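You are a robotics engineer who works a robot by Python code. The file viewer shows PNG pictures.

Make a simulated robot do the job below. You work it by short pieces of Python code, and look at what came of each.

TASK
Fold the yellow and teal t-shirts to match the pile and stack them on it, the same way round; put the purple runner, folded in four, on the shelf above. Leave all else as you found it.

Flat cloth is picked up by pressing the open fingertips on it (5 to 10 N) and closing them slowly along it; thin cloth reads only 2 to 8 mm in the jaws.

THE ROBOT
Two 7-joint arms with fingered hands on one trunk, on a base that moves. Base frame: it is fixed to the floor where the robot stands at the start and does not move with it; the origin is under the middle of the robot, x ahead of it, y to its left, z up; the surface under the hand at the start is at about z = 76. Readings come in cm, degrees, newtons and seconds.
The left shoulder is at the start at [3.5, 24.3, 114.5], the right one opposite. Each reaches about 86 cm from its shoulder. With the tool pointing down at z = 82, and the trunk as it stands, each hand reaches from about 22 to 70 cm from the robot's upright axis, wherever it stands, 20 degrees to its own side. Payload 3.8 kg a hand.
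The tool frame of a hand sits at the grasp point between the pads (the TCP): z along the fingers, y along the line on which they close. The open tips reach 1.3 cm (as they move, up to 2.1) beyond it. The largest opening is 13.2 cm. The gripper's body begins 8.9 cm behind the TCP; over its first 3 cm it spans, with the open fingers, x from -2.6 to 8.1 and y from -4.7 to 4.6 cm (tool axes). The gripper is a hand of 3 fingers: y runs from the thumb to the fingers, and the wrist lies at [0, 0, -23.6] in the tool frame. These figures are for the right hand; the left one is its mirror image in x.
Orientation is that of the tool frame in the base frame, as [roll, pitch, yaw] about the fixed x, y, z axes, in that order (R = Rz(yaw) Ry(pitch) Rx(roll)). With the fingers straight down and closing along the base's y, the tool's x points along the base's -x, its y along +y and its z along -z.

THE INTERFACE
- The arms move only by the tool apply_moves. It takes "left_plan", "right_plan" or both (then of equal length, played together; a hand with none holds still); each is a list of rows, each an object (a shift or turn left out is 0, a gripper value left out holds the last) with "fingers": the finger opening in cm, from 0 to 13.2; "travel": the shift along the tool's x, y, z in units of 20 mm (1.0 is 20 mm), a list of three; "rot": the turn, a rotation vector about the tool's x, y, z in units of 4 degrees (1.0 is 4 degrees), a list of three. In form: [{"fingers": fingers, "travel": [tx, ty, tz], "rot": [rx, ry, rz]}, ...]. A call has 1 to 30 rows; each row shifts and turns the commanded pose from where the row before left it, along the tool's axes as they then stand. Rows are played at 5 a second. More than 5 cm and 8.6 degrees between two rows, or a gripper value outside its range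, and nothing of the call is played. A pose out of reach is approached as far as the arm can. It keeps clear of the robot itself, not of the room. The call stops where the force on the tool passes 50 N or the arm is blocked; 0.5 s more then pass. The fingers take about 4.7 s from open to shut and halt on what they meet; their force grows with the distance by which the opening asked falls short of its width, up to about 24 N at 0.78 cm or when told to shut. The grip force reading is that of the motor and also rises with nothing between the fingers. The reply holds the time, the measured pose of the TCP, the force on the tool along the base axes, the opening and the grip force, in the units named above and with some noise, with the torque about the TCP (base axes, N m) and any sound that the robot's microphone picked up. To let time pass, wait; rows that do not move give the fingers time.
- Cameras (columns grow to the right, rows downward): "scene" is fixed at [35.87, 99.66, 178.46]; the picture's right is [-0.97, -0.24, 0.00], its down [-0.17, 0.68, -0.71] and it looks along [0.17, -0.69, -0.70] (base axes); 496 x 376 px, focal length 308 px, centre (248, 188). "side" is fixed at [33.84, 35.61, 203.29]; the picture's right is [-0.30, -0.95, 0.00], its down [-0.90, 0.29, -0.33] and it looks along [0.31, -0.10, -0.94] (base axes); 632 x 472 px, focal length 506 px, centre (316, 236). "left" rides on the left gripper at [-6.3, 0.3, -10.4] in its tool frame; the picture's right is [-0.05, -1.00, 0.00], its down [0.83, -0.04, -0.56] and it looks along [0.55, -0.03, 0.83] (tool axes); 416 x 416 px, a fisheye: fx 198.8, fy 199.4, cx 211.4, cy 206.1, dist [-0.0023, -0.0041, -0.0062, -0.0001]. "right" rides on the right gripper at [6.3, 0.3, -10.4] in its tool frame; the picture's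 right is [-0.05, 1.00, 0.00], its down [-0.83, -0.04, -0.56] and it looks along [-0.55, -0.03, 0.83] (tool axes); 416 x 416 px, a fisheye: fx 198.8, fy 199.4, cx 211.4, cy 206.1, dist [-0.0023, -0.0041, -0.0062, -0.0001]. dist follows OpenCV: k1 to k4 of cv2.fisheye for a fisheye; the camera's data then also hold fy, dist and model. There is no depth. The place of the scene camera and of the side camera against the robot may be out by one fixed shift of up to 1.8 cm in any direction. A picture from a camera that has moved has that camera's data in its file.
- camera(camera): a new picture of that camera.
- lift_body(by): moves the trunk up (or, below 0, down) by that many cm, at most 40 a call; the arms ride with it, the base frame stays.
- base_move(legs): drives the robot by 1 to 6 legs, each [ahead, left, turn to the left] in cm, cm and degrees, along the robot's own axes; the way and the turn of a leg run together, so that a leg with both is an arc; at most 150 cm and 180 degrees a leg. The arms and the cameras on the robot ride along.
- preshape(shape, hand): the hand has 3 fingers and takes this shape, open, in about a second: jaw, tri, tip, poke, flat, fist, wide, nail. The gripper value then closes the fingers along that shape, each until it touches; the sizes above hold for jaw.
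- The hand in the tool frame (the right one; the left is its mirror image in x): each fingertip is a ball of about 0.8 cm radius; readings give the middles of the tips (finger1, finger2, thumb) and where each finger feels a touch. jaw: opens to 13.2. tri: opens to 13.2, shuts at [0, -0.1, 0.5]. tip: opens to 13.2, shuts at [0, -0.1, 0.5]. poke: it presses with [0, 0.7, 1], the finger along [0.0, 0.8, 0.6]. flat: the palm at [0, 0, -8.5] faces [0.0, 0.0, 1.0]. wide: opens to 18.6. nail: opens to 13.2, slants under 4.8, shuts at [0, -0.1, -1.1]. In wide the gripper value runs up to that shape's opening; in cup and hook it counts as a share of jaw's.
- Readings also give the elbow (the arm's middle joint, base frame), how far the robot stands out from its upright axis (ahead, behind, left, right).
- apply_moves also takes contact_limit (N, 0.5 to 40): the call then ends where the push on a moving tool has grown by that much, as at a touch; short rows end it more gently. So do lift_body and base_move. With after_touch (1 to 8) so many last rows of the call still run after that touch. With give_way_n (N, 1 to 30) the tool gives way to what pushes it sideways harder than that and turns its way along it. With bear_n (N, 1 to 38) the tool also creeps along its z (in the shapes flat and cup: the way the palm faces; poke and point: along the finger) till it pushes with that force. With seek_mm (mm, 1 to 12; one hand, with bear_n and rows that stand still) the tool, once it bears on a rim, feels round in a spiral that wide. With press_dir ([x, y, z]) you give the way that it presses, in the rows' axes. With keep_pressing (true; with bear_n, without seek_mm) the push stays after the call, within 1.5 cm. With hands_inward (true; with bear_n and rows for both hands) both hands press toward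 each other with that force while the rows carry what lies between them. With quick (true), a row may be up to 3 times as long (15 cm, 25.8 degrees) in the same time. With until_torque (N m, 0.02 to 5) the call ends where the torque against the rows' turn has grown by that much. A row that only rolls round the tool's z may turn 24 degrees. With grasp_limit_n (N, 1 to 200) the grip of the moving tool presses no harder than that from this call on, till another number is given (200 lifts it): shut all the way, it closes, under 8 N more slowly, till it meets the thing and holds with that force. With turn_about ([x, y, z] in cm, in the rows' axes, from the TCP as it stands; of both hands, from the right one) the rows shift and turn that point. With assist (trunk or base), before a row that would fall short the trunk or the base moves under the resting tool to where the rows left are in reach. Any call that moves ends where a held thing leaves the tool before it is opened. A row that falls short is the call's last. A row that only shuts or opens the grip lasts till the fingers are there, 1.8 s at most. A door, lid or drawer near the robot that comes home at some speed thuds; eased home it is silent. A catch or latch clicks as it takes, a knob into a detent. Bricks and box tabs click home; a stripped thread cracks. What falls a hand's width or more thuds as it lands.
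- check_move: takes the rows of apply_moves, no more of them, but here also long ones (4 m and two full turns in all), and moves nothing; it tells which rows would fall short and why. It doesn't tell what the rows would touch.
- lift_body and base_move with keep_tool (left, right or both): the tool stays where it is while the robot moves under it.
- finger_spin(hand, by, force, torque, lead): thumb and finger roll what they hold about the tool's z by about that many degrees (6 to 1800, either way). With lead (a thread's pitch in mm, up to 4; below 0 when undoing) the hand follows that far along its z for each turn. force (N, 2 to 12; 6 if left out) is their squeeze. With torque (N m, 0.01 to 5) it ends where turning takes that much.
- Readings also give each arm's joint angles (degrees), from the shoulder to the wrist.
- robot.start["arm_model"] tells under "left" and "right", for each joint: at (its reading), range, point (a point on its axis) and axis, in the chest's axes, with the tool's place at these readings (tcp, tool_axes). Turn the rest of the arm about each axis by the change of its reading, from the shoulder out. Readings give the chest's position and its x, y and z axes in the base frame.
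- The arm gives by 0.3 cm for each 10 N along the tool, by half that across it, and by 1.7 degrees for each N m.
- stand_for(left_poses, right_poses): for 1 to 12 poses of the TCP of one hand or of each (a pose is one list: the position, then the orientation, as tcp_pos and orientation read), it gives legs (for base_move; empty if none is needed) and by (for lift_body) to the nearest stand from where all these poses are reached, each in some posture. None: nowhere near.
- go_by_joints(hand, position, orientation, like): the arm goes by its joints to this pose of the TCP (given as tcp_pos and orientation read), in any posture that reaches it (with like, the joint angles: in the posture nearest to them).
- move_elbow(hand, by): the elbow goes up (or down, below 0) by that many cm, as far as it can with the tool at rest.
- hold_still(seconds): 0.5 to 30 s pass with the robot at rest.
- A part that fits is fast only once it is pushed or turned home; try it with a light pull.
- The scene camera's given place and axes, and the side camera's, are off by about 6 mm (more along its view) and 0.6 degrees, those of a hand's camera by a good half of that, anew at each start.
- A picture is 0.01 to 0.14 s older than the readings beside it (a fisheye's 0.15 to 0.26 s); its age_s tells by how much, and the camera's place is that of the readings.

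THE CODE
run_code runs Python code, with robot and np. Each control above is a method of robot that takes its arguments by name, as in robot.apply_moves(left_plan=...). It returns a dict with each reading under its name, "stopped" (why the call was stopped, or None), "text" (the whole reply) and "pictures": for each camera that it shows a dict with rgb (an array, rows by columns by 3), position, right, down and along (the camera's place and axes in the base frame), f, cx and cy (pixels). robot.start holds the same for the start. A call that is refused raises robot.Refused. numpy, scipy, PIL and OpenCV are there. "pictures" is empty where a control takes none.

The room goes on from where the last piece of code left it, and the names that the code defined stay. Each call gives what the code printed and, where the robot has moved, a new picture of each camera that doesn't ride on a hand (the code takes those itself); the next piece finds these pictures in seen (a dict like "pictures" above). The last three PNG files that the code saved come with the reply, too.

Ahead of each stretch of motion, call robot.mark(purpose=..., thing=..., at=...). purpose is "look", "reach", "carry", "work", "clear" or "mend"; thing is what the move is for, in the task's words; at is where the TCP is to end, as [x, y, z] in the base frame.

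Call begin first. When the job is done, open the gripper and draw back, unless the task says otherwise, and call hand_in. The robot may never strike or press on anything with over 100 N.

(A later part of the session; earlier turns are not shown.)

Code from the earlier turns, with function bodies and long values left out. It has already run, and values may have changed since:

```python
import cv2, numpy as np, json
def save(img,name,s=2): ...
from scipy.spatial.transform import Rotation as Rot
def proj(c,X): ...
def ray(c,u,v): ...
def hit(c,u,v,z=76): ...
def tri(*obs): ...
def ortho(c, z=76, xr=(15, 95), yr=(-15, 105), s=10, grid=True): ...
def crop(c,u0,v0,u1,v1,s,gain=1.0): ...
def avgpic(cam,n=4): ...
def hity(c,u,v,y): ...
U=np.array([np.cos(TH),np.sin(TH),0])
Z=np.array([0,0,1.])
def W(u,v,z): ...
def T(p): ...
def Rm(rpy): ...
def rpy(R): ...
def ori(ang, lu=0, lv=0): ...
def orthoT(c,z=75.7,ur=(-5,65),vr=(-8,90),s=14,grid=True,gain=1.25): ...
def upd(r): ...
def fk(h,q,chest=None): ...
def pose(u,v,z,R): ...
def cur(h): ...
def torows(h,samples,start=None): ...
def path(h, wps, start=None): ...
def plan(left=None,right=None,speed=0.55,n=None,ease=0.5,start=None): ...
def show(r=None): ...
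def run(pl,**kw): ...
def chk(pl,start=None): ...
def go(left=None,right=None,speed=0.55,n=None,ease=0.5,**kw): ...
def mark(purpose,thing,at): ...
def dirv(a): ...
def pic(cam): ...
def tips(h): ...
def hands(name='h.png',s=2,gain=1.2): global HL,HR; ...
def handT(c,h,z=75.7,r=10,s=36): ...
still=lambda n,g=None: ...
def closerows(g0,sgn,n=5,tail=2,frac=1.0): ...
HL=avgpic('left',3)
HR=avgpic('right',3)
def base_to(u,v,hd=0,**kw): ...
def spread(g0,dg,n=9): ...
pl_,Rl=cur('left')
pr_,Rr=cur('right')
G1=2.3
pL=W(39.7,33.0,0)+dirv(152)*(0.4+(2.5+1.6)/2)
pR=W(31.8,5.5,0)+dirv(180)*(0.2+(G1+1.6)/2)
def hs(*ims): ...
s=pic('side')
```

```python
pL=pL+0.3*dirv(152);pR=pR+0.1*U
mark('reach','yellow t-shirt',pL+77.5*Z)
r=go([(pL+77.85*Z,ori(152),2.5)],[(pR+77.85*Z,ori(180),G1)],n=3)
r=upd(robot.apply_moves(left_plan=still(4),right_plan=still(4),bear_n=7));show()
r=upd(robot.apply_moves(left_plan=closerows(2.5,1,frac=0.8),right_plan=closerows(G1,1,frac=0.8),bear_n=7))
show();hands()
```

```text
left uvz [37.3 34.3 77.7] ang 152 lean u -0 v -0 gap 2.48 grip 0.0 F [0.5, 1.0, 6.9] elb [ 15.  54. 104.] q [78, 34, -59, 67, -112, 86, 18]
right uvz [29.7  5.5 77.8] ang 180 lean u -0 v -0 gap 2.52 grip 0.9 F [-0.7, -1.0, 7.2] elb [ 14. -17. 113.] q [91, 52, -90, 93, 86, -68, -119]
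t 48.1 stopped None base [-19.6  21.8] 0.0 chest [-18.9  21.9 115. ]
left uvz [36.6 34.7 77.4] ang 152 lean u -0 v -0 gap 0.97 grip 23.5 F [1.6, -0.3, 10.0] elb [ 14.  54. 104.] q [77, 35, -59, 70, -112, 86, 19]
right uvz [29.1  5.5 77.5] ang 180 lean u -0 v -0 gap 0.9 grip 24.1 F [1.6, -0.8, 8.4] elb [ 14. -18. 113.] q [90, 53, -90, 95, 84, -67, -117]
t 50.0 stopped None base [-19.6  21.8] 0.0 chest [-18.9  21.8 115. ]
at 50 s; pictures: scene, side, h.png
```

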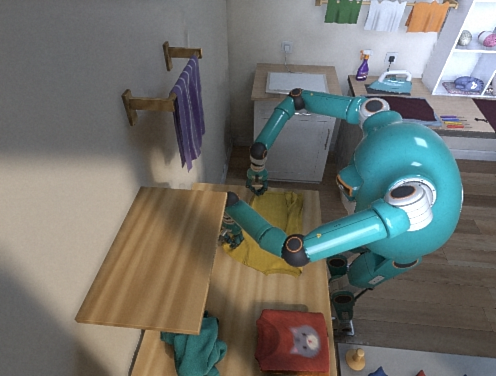

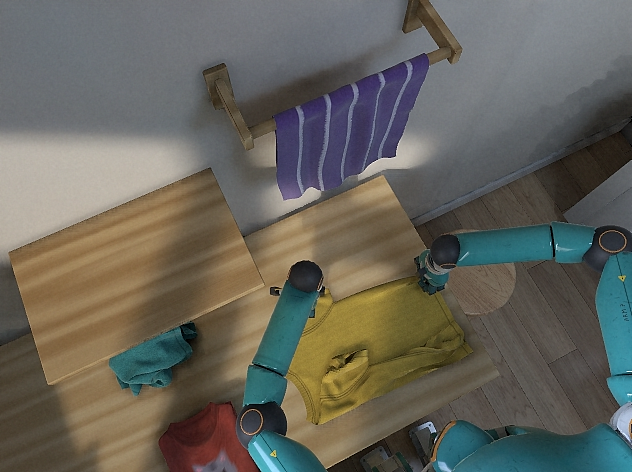

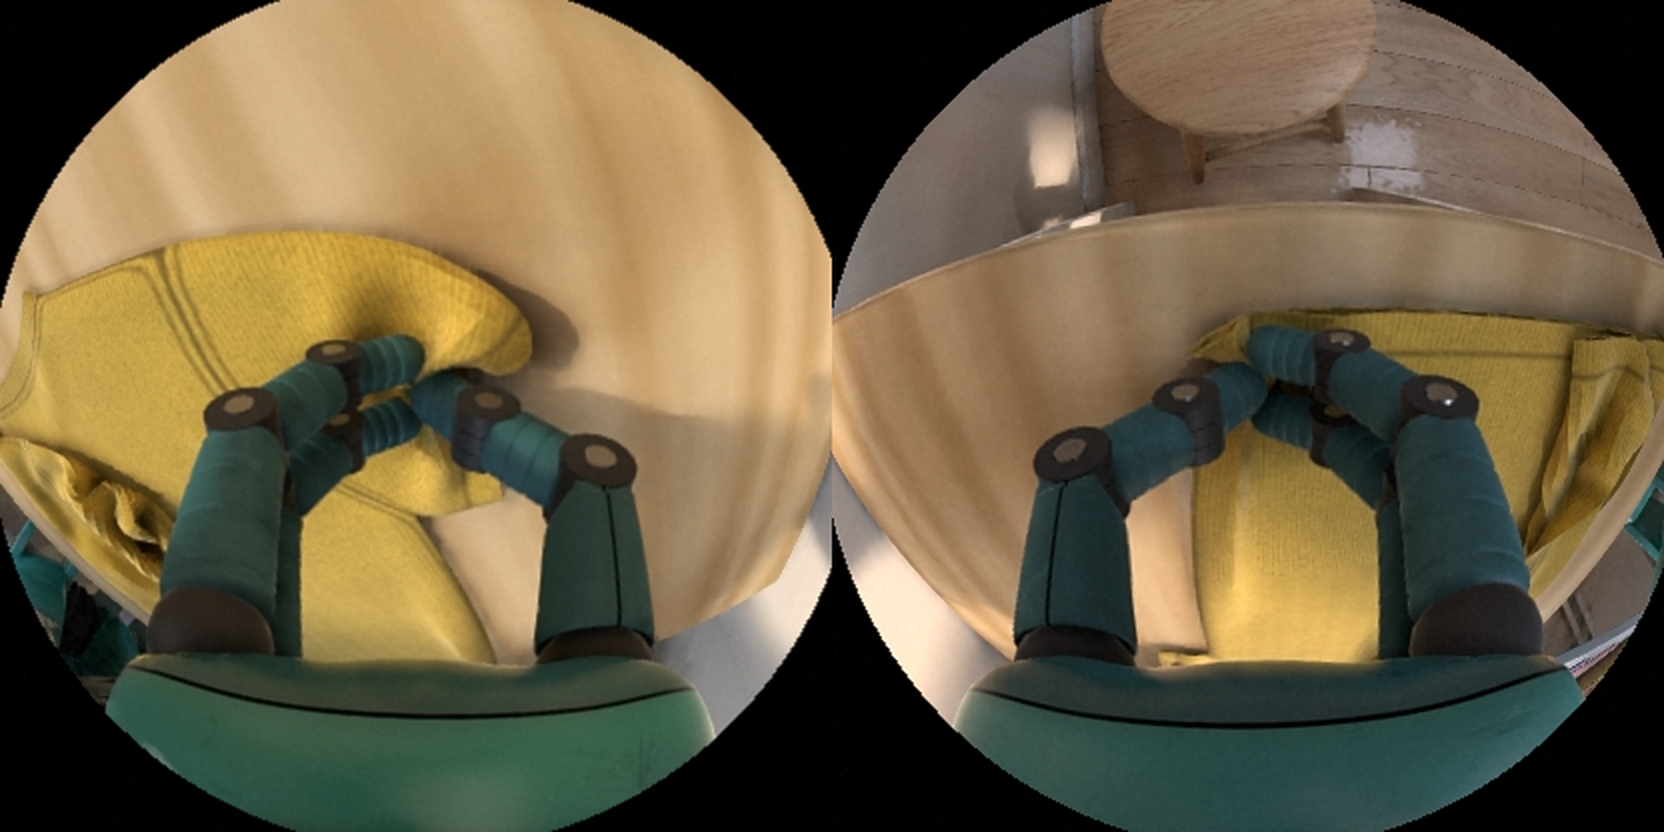

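```python
mark('work','yellow t-shirt',W(14.3,35,80.3))
r=go([(W(34.5,34.8,80.8),ori(156,-4,0)),(W(29.5,34.9,84.8),ori(168,-14,0)),(W(23,35,85.7),ori(182,-25,0))],
     [(W(28.4,5.3,79.0),ori(180,-4,0)),(W(26.7,5.2,80.3),ori(180,-14,0)),(W(24.5,5.1,80.7),ori(180,-25,0))],n=11,ease=0.3)
show();hands()
s=pic('side');save(orthoT(s,z=76.3,ur=(-2,50),vr=(-3,58),s=16),'b.png',1)
save(crop(pic('scene'),210,160,340,290,8,1.5),'a.png',1)
```

```text
left uvz [22.9 35.1 85.3] ang -178 lean u -25 v 0 gap 0.83 grip 24.4 F [-0.1, 0.0, 0.1] elb [  9.  64. 102.] q [64, 51, -55, 132, -136, 98, 84]
right uvz [24.4  5.1 80.4] ang -180 lean u -25 v -0 gap 0.32 grip 23.9 F [0.3, 0.2, 0.4] elb [ 11. -22. 113.] q [87, 63, -93, 128, 44, -70, -83]
t 52.7 stopped None base [-19.6  21.8] 0.0 chest [-18.8  21.8 115. ]
at 54 s; pictures: scene, side, h.png, b.png, a.png
```

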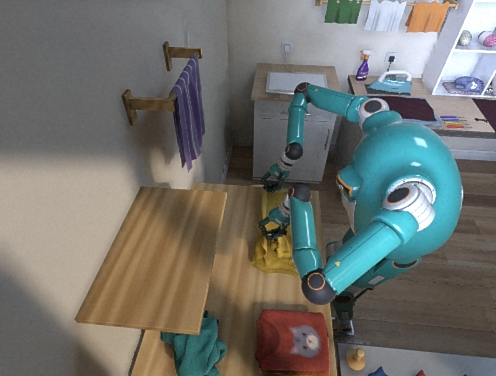

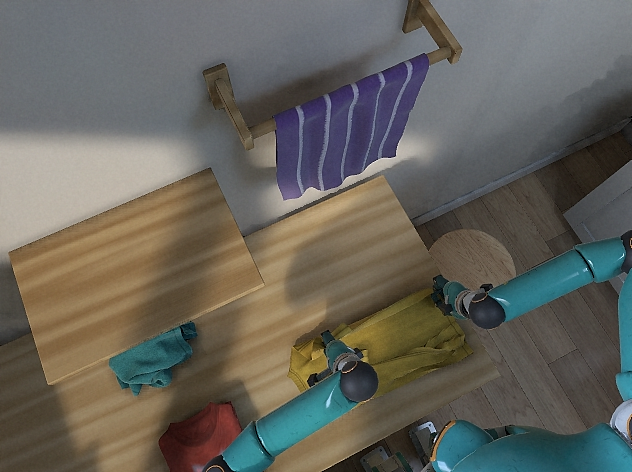

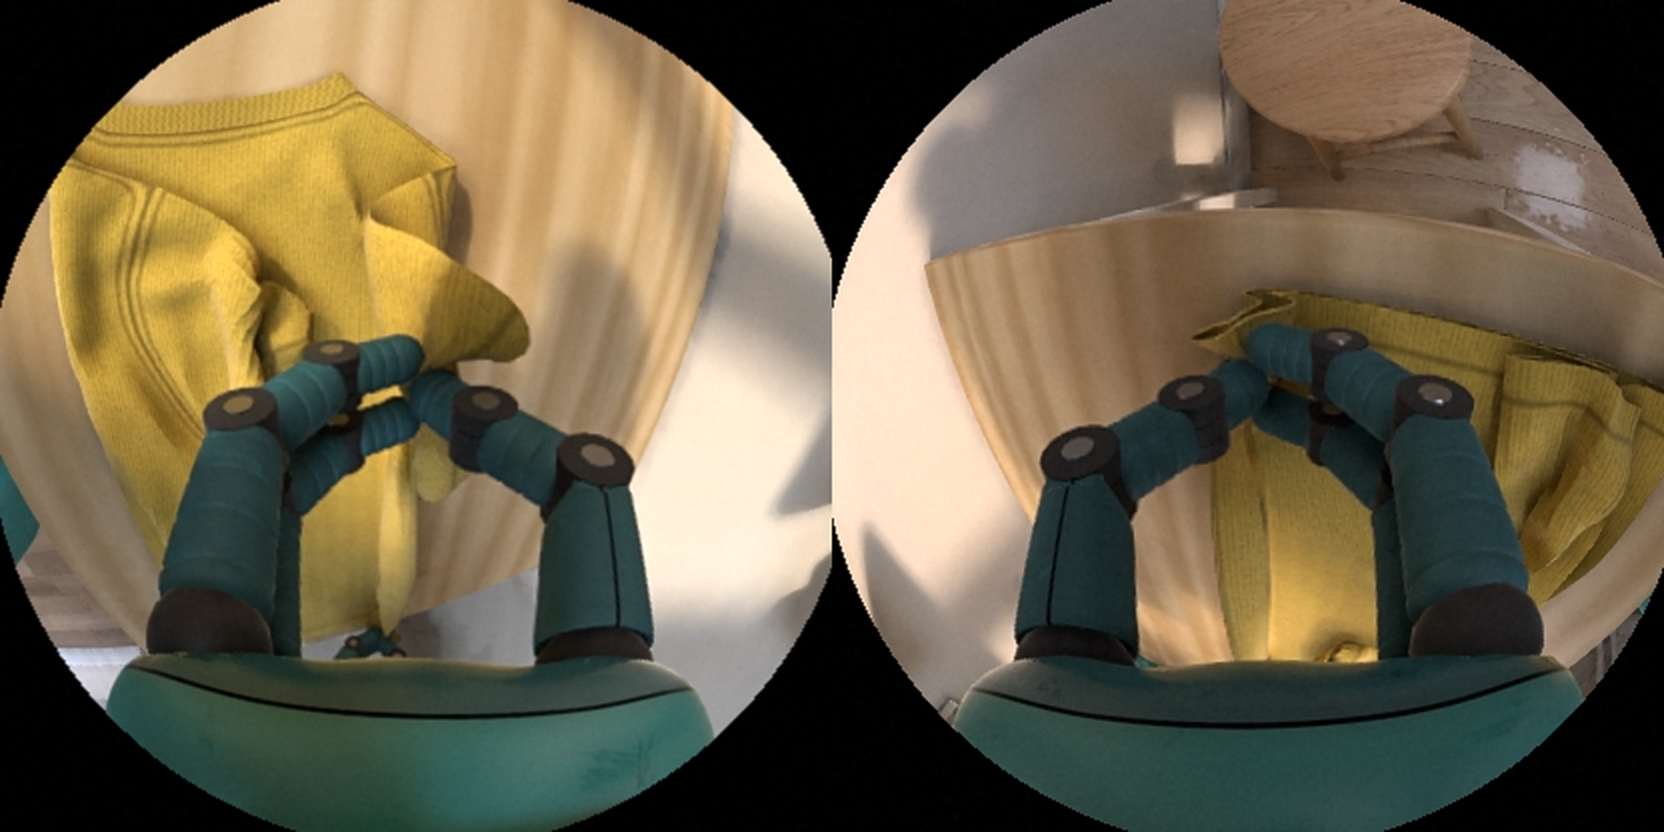

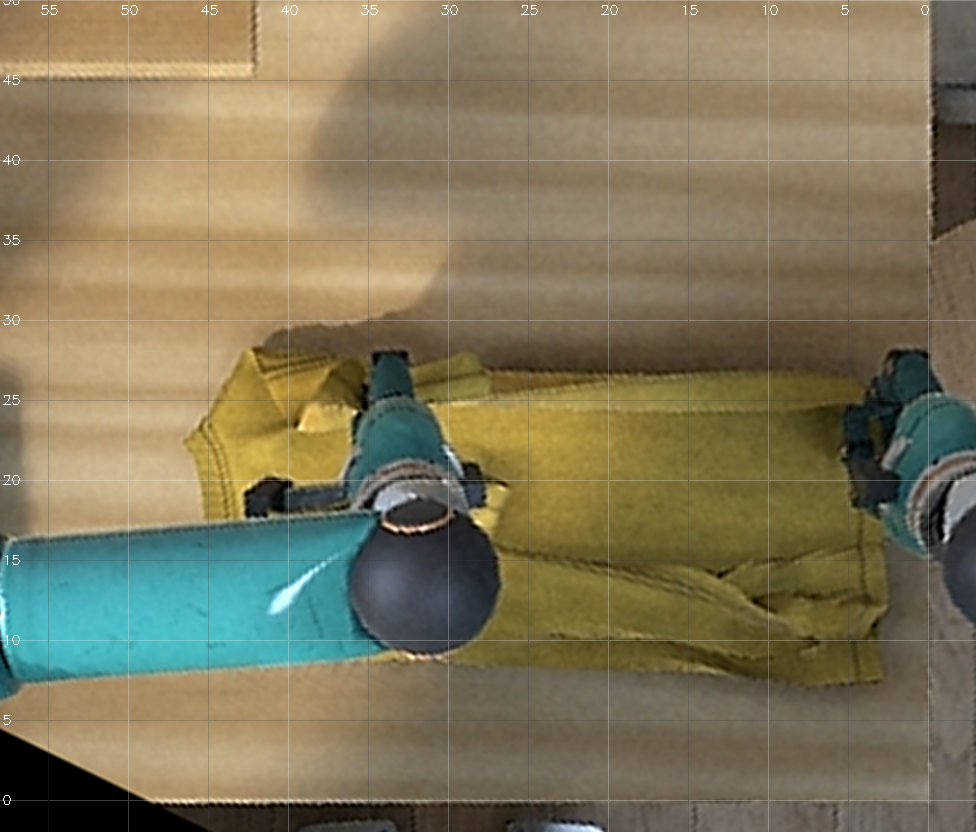

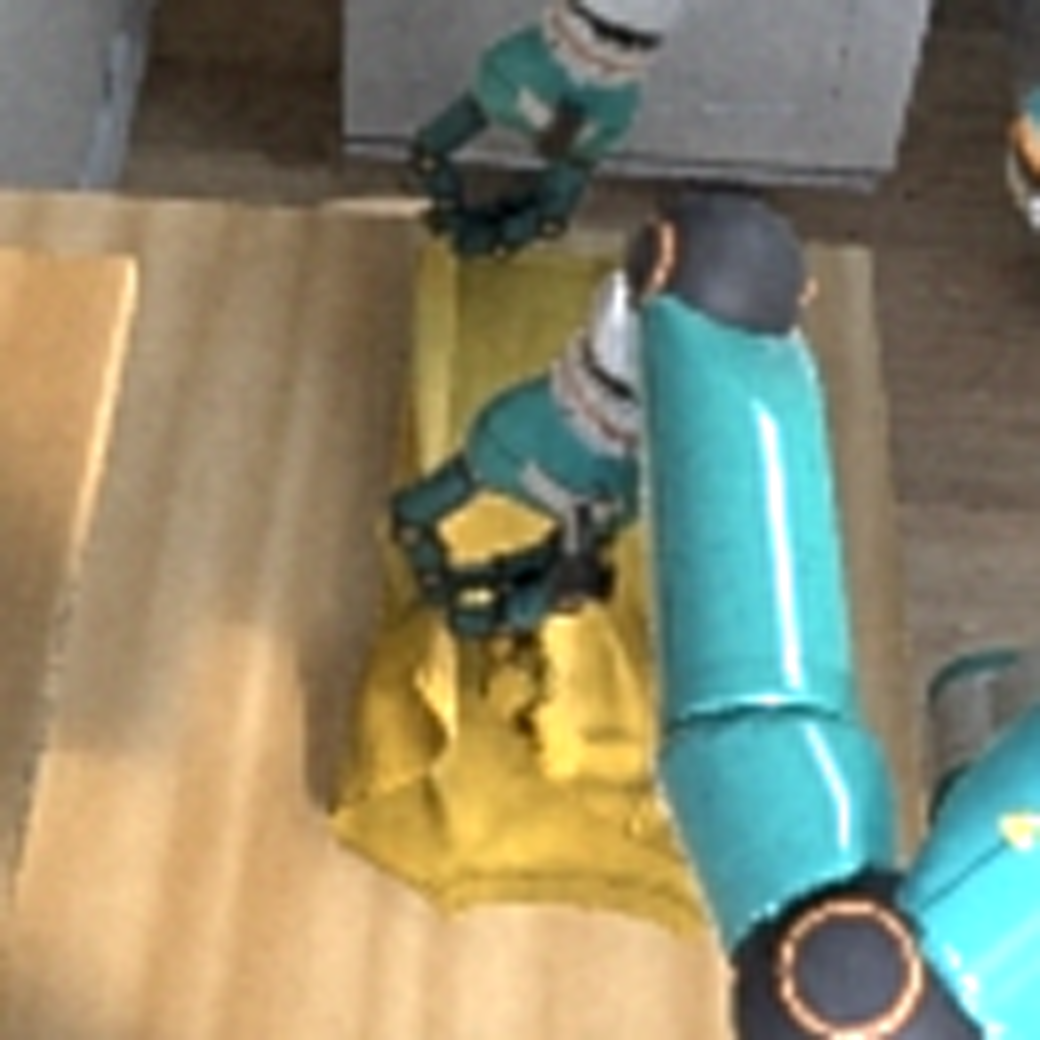

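```python
r=go([(W(18.5,35,83.3),ori(190,-31,0)),(W(15.0,35,80.8),ori(195,-35,0))],
     [(W(22.5,5.1,80.2),ori(180,-31,0)),(W(21.0,5.1,79.4),ori(180,-35,0))],n=7,ease=0.5)
show();hands()
s=pic('side');save(orthoT(s,z=76.3,ur=(-2,40),vr=(-3,58),s=16),'b.png',1)
save(hs(orthoT(HL,z=76.7,ur=(3,33),vr=(24,50),s=25),orthoT(HR,z=76.7,ur=(3,33),vr=(0,26),s=25)),'a.png',1)
```

```text
left uvz [15.  35.  80.8] ang -162 lean u -35 v -0 gap 0.43 grip 23.9 F [-0.3, 0.3, 0.2] elb [ 17.  53. 118.] q [107, 41, -124, 144, -154, 84, 158]
right uvz [21.   5.1 79.4] ang -180 lean u -35 v -0 gap 0.32 grip 24.0 F [0.2, 0.1, 0.4] elb [ 10. -22. 110.] q [81, 61, -97, 136, 22, -80, -70]
t 58.0 stopped None base [-19.6  21.8] 0.0 chest [-18.9  21.8 115. ]
at 59 s; pictures: scene, side, h.png, b.png, a.png
```

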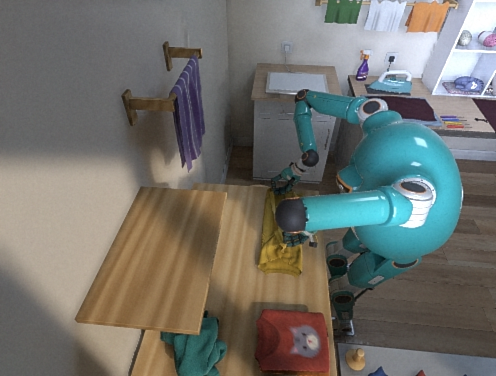

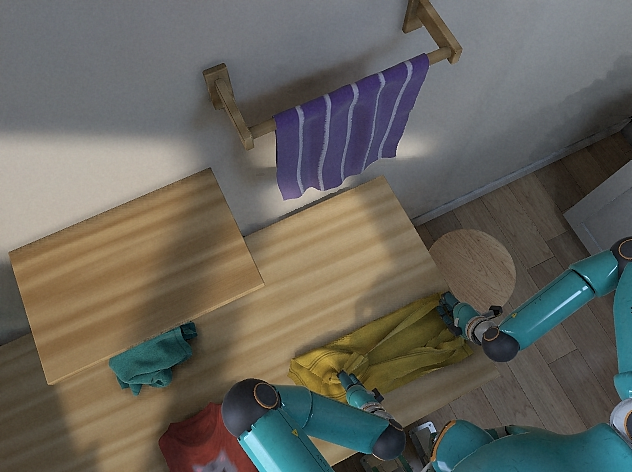

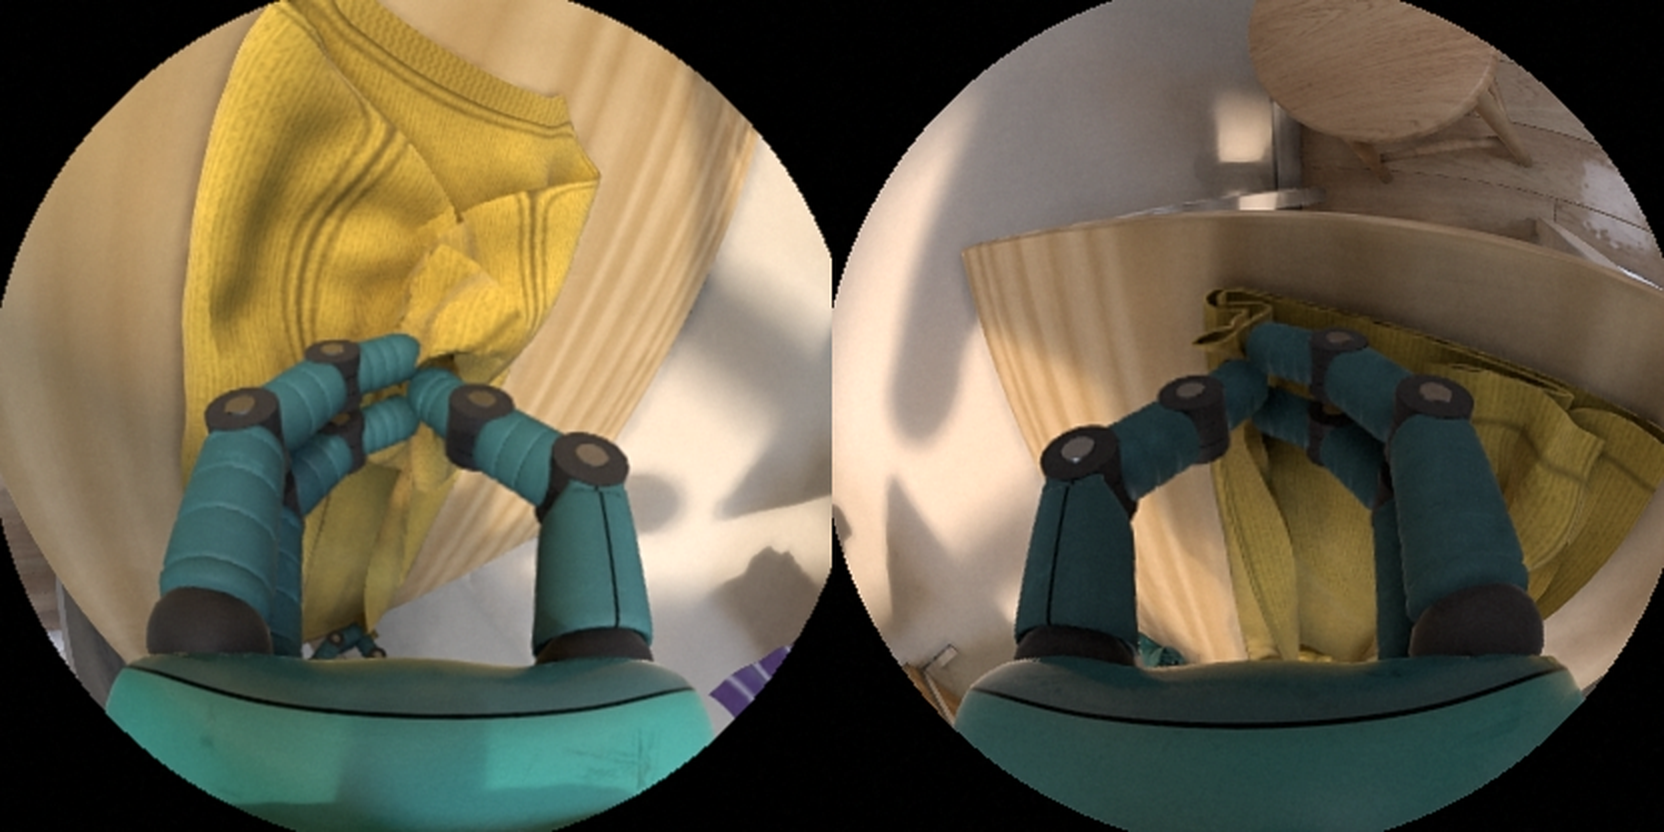

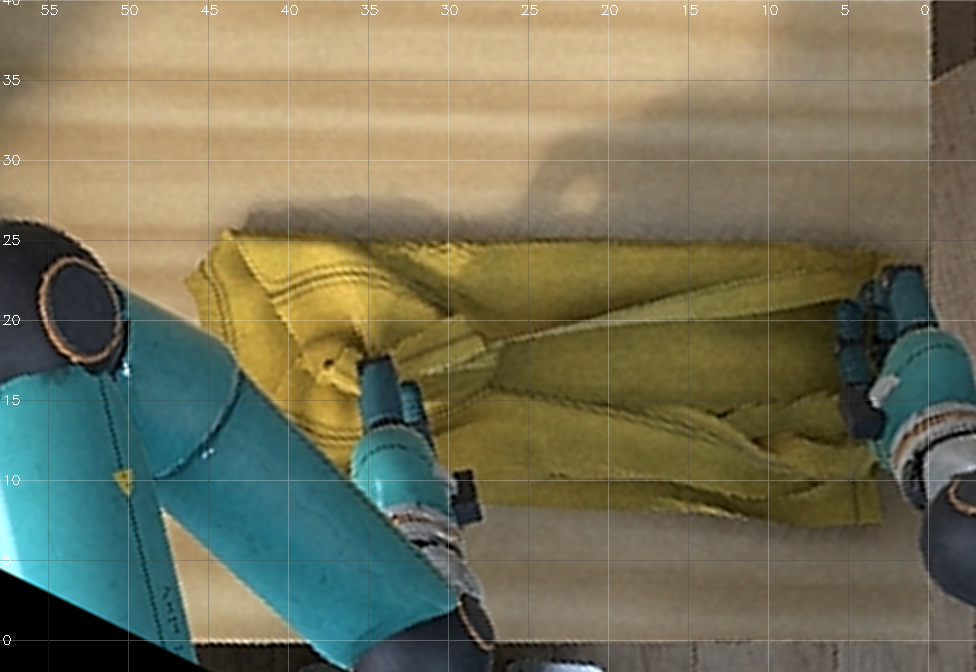

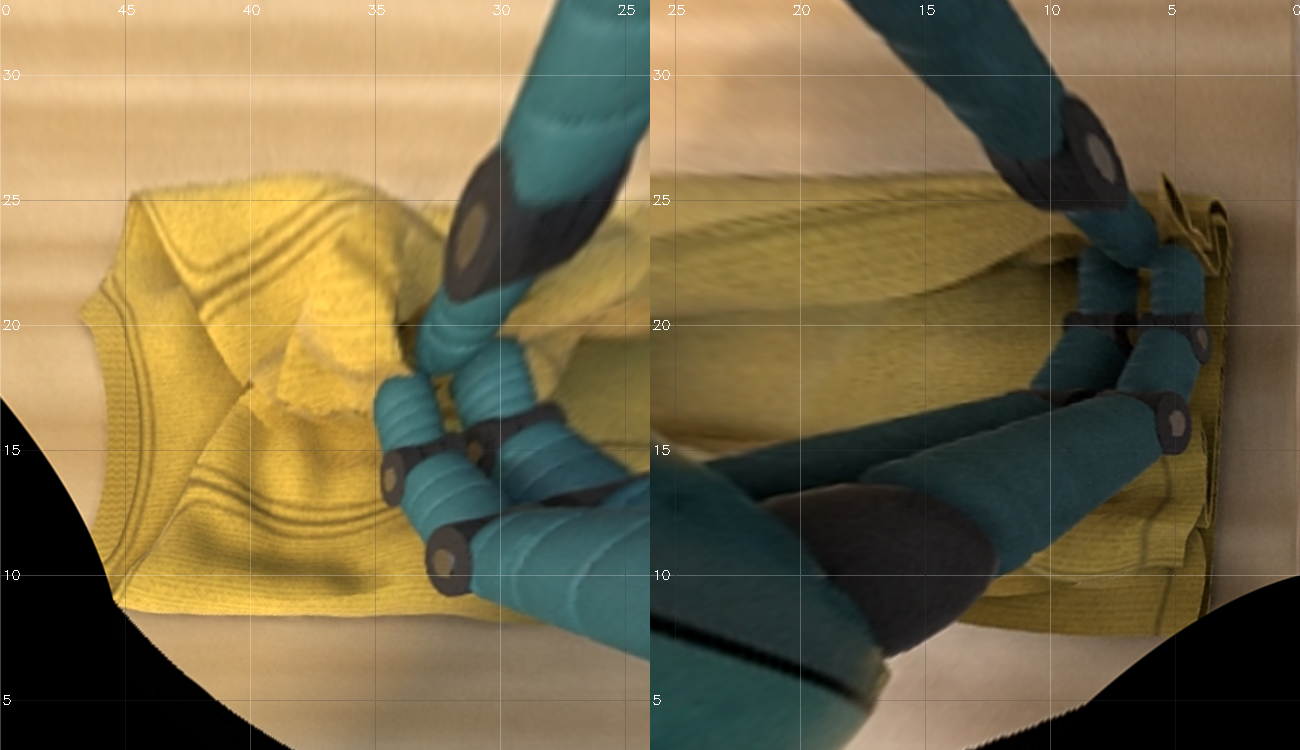

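```python
mark('clear','yellow t-shirt',W(19,26,86))
r=go([(W(14.7,35,81.1),None,2.2)],[(W(20.7,5.1,79.7),None,2.2)],n=2)
r=upd(robot.apply_moves(left_plan=still(1,2.2),right_plan=still(1,2.2)))
pl=plan([(W(14,35,83.5),ori(190,-28,0),2.2),(W(21,22,87),ori(140,-8,0),3.5),(W(21.5,7,83),ori(90,4,0),3.5)],
        [(W(19,5.1,81.5),ori(178,-30,0),2.2),(W(12,4,85),ori(135,-12,0),3.5),(W(10.3,5.8,83),ori(90,-4,0),3.5)],n=24,ease=0.3)
chk(pl);show()
```

```text
left hand would fall short: row 1, 2 (row 1: joint 4, 7 at its end (1 is at the shoulder); short by 1.4 cm and 3.0 degrees; another posture of the arm reaches the last pose; with assist the robot looks for a place from which the rows are in reach)
right hand would fall short: row 8, 10 (row 8: joint 4, 6 at its end (1 is at the shoulder); short by 0.6 cm and 2.0 degrees; another posture of the arm reaches the last pose; with assist the robot looks for a place from which the rows are in reach)
left fingertips at the last pose, as now bent (base frame): [[49.4, 2.7, 82.6], [47.0, 2.4, 82.7], [48.8, -1.3, 82.7]]
right fingertips at the last pose, as now bent (base frame): [[36.3, -0.5, 82.4], [38.7, -0.1, 82.6], [38.0, -4.1, 82.6]]
left uvz [14.8 35.  81. ] ang -162 lean u -35 v -0 gap 2.12 grip 0.1 F [-0.1, 0.4, 0.3] elb [ 17.  47. 122.] q [118, 31, -135, 144, -153, 78, 172]
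right uvz [20.7  5.1 79.7] ang -180 lean u -35 v -0 gap 2.23 grip 0.0 F [-0.1, -0.3, 0.6] elb [ 10. -23. 110.] q [81, 61, -97, 137, 22, -80, -70]
t 60.3 stopped None base [-19.6  21.8] 0.0 chest [-18.9  21.8 115.1]
at 60 s; pictures: scene, side
```

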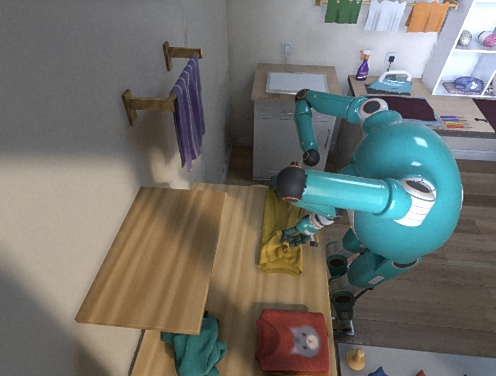

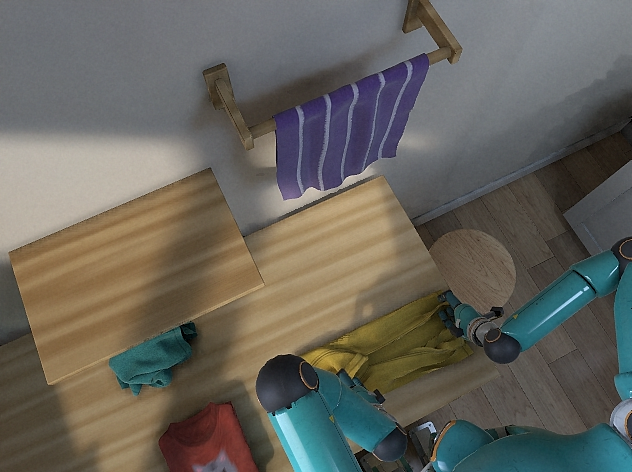

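```python
mark('clear','yellow t-shirt',W(16,34,85))
r=go([(W(14.5,35,82.8),ori(190,-26,0),2.2),(W(17,33,85.5),ori(170,-10,0),3.5)],
     [(W(19.3,5.1,81.5),ori(178,-28,0),2.2),(W(18,5,85),ori(150,-12,0),3.5)],n=8,ease=0.3)
show()
mark('reach','yellow t-shirt',W(21.5,7,83))
r=base_to(-27.5,22,0,keep_tool='both');show()
hands()
s=pic('side');save(orthoT(s,z=76.3,ur=(-2,40),vr=(-3,58),s=16),'b.png',1)
save(hs(orthoT(HL,z=76.7,ur=(3,33),vr=(24,50),s=25),orthoT(HR,z=76.7,ur=(3,33),vr=(0,26),s=25)),'a.png',1)
```

```text
left uvz [14.8 34.9 81.4] ang -164 lean u -33 v -0 gap 2.12 grip 0.1 F [0.0, 0.5, 0.2] elb [ 17.  47. 124.] q [121, 31, -136, 144, -151, 73, 172]
right uvz [20.   5.  80.5] ang 179 lean u -32 v 0 gap 2.23 grip 0.0 F [0.1, -0.2, 0.7] elb [ 10. -23. 111.] q [82, 62, -96, 139, 28, -80, -70]
t 61.1 stopped None base [-19.6  21.8] 0.0 chest [-18.9  21.9 115.1]
leg [-7.9  0.2  0. ] None
left uvz [14.9 34.9 81.3] ang -164 lean u -33 v -0 gap 2.12 grip 0.1 F [-0.2, 0.3, 0.3] elb [  8.  48. 127.] q [126, 35, -138, 131, -148, 57, 163]
right uvz [20.1  5.1 80.5] ang 179 lean u -32 v 0 gap 2.23 grip 0.1 F [0.2, -0.2, 0.5] elb [  3. -22. 113.] q [86, 61, -94, 124, 35, -70, -80]
t 63.5 stopped None base [-27.8  22. ] 0.1 chest [-26.7  22.  115.2]
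at 64 s; pictures: scene, side, h.png, b.png, a.png
```

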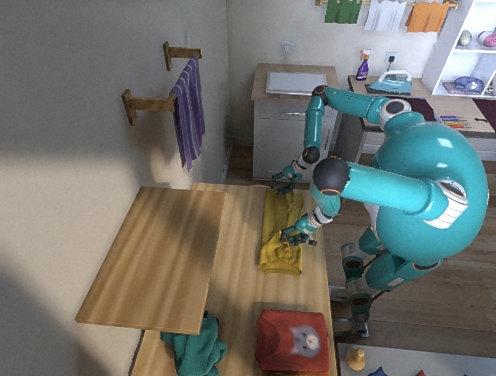

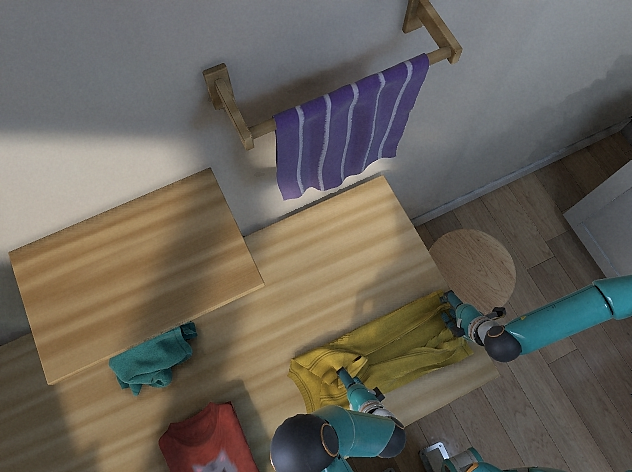

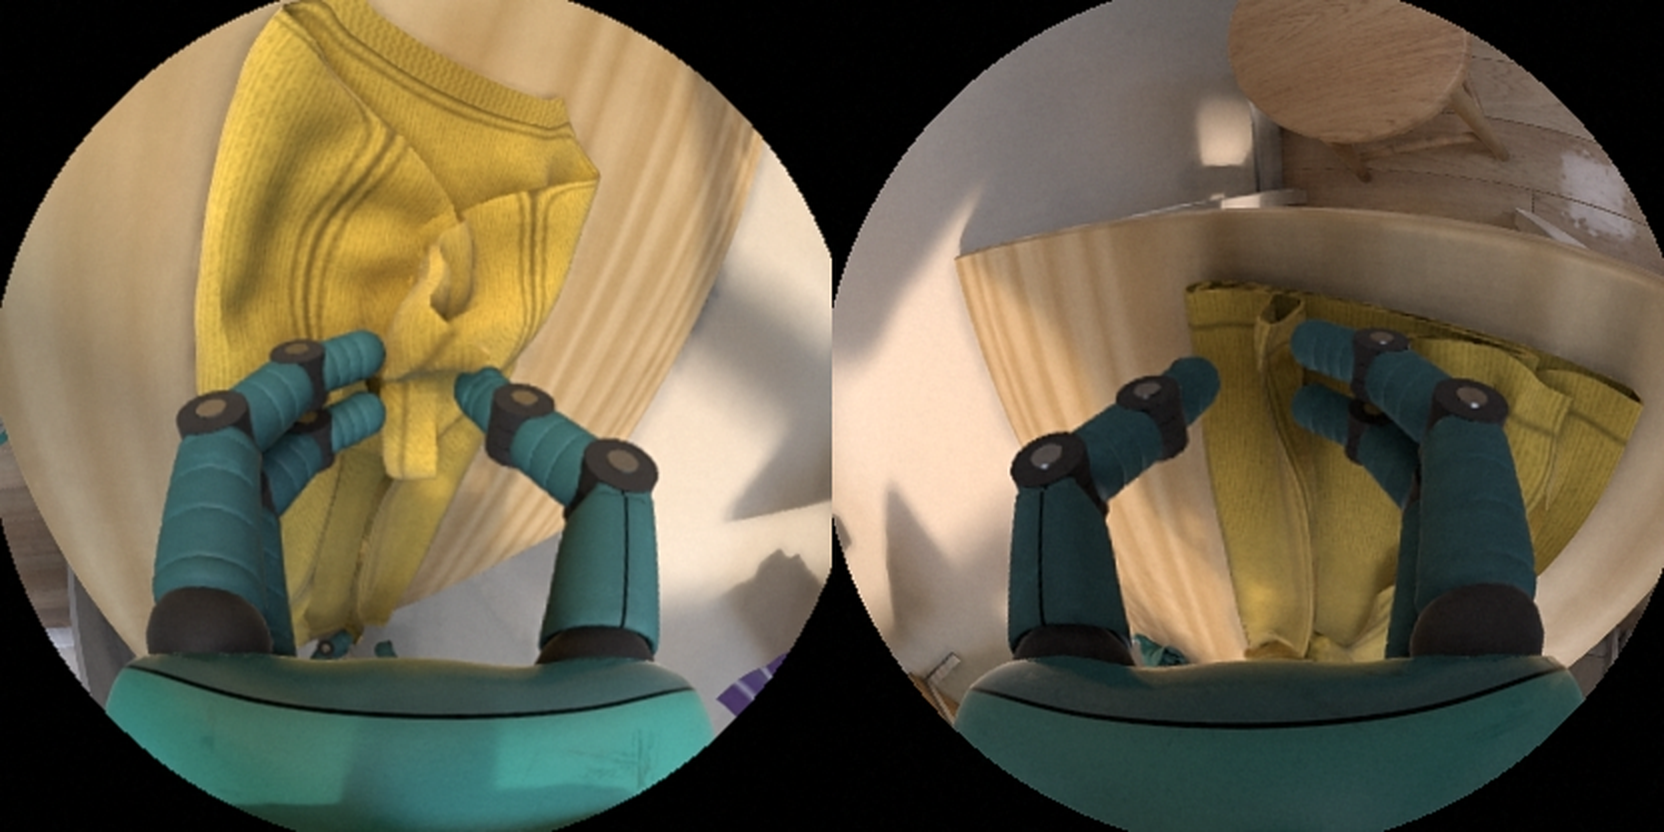

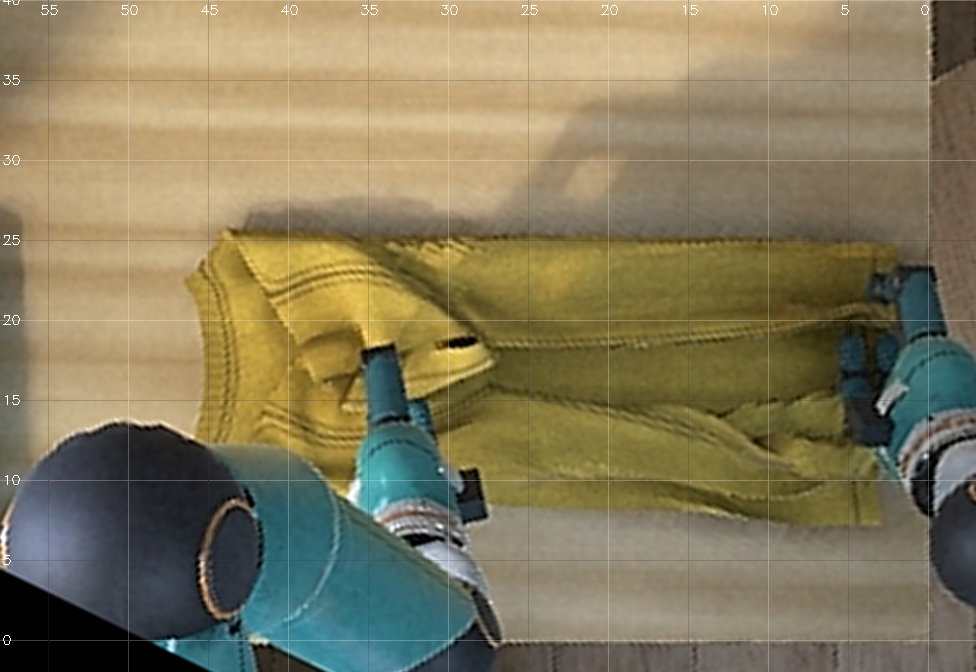

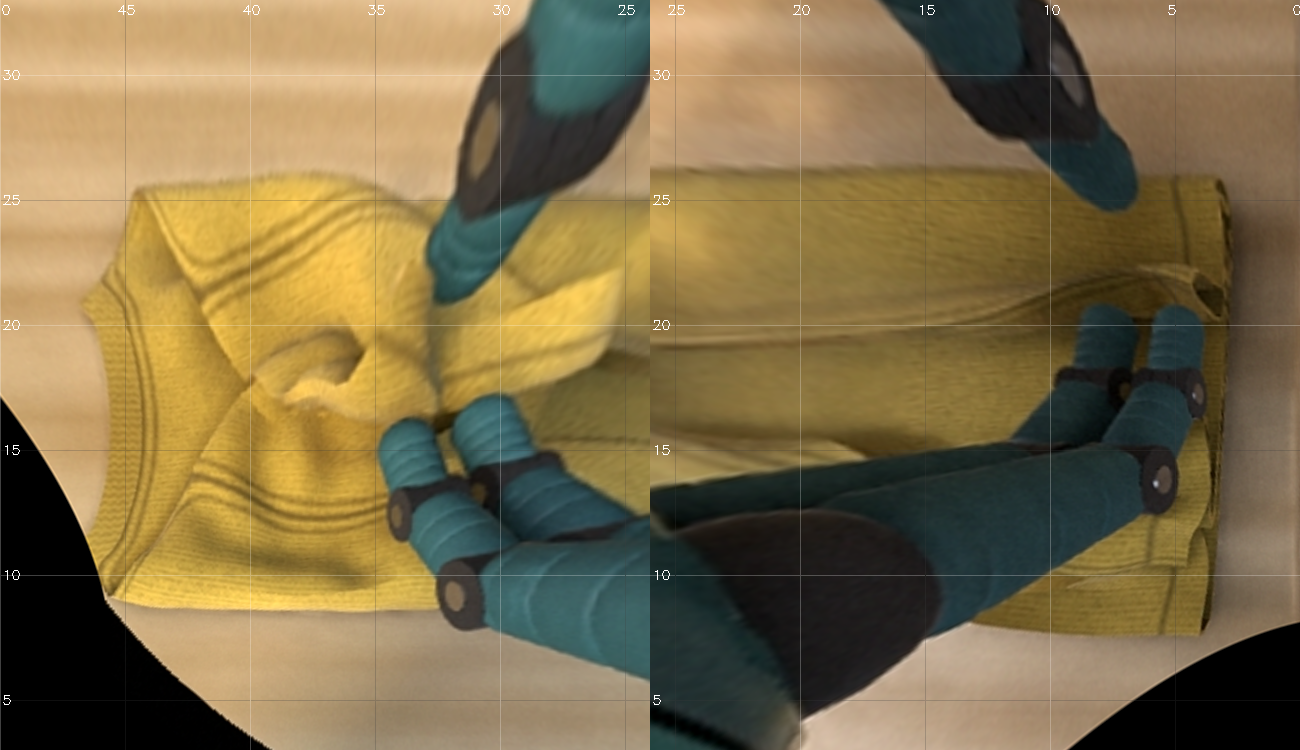

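```python
def run(pl,**kw):
    rows={h+'_plan':torows(h,s) for h,s in pl.items()}
    n=len(next(iter(rows.values())));r=None
    for i in range(0,n,30):
        r=upd(robot.apply_moves(**{k:v[i:i+30] for k,v in rows.items()},**kw))
        if r['stopped']:print('STOP',r['stopped']);break
        bad=False
        for h,s in pl.items():
            q=s[min(i+29,n-1)];p,R=cur(h)
            e=np.linalg.norm(p-q[0]);a=np.degrees(Rot.from_matrix(R.T@q[1]).magnitude())
            if (e>1.2 and 'bear_n' not in kw) or a>4: print('SHORT',h,round(e,1),round(a,1));bad=True
        if bad: print(r['text'][-500:],'|',r['text'][:300]);break
    return r
G2=3.5
pl=plan([(W(11.5,35,82.3),ori(192,-27,0),2.2),(W(15,31,86.5),ori(165,-12,0),G2),(W(22,18,86),ori(120,0,0),G2),(W(21.7,5.6,81.5),ori(90,3,0),G2)],
        [(W(17,5.1,80.5),ori(178,-28,0),2.2),(W(13,4,84),ori(150,-16,0),G2),(W(10.3,4.5,84),ori(115,-7,0),G2),(W(10.3,5.6,81.5),ori(90,-3,0),G2)],n=24,ease=0.3)
chk(pl)
```

```text
every row is in reach
left fingertips at the last pose, as now bent (base frame): [[49.9, 1.4, 81.0], [47.5, 1.0, 81.1], [49.2, -2.7, 81.2]]
right fingertips at the last pose, as now bent (base frame): [[36.3, -0.6, 80.9], [38.7, -0.3, 81.1], [38.1, -4.3, 81.1]]
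at 64 s; pictures: scene, side
```

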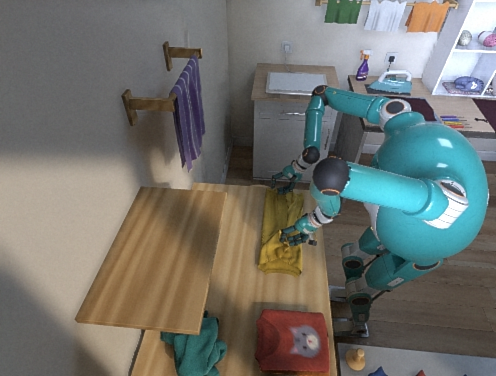

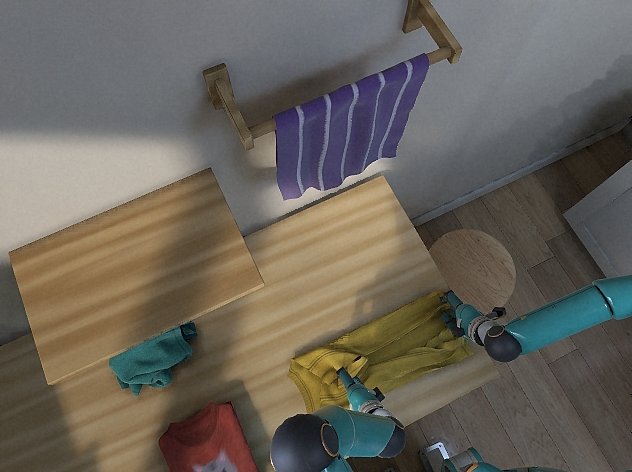

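```python
mark('reach','yellow t-shirt',W(21.7,5.6,78))
r=run(pl);show();hands()
s=pic('side');save(orthoT(s,z=76.3,ur=(-2,40),vr=(-3,58),s=16),'b.png',1)
save(hs(handT(HL,'left',z=76.7),handT(HR,'right',z=76.7)),'a.png',1)
```

```text
left uvz [21.6  5.6 81.5] ang 90 lean u 3 v -0 gap 3.42 grip 0.0 F [0.0, 0.1, 0.0] elb [  5.  28. 113.] q [110, -6, -101, 32, -66, 74, -33]
right uvz [10.2  5.6 81.5] ang 90 lean u -3 v -0 gap 3.42 grip 0.1 F [0.1, -0.1, 0.4] elb [  2. -23. 112.] q [81, 63, -78, 125, 72, -78, -8]
t 68.8 stopped None base [-27.8  22. ] 0.1 chest [-26.7  22.  115. ]
at 69 s; pictures: scene, side, h.png, b.png, a.png
```

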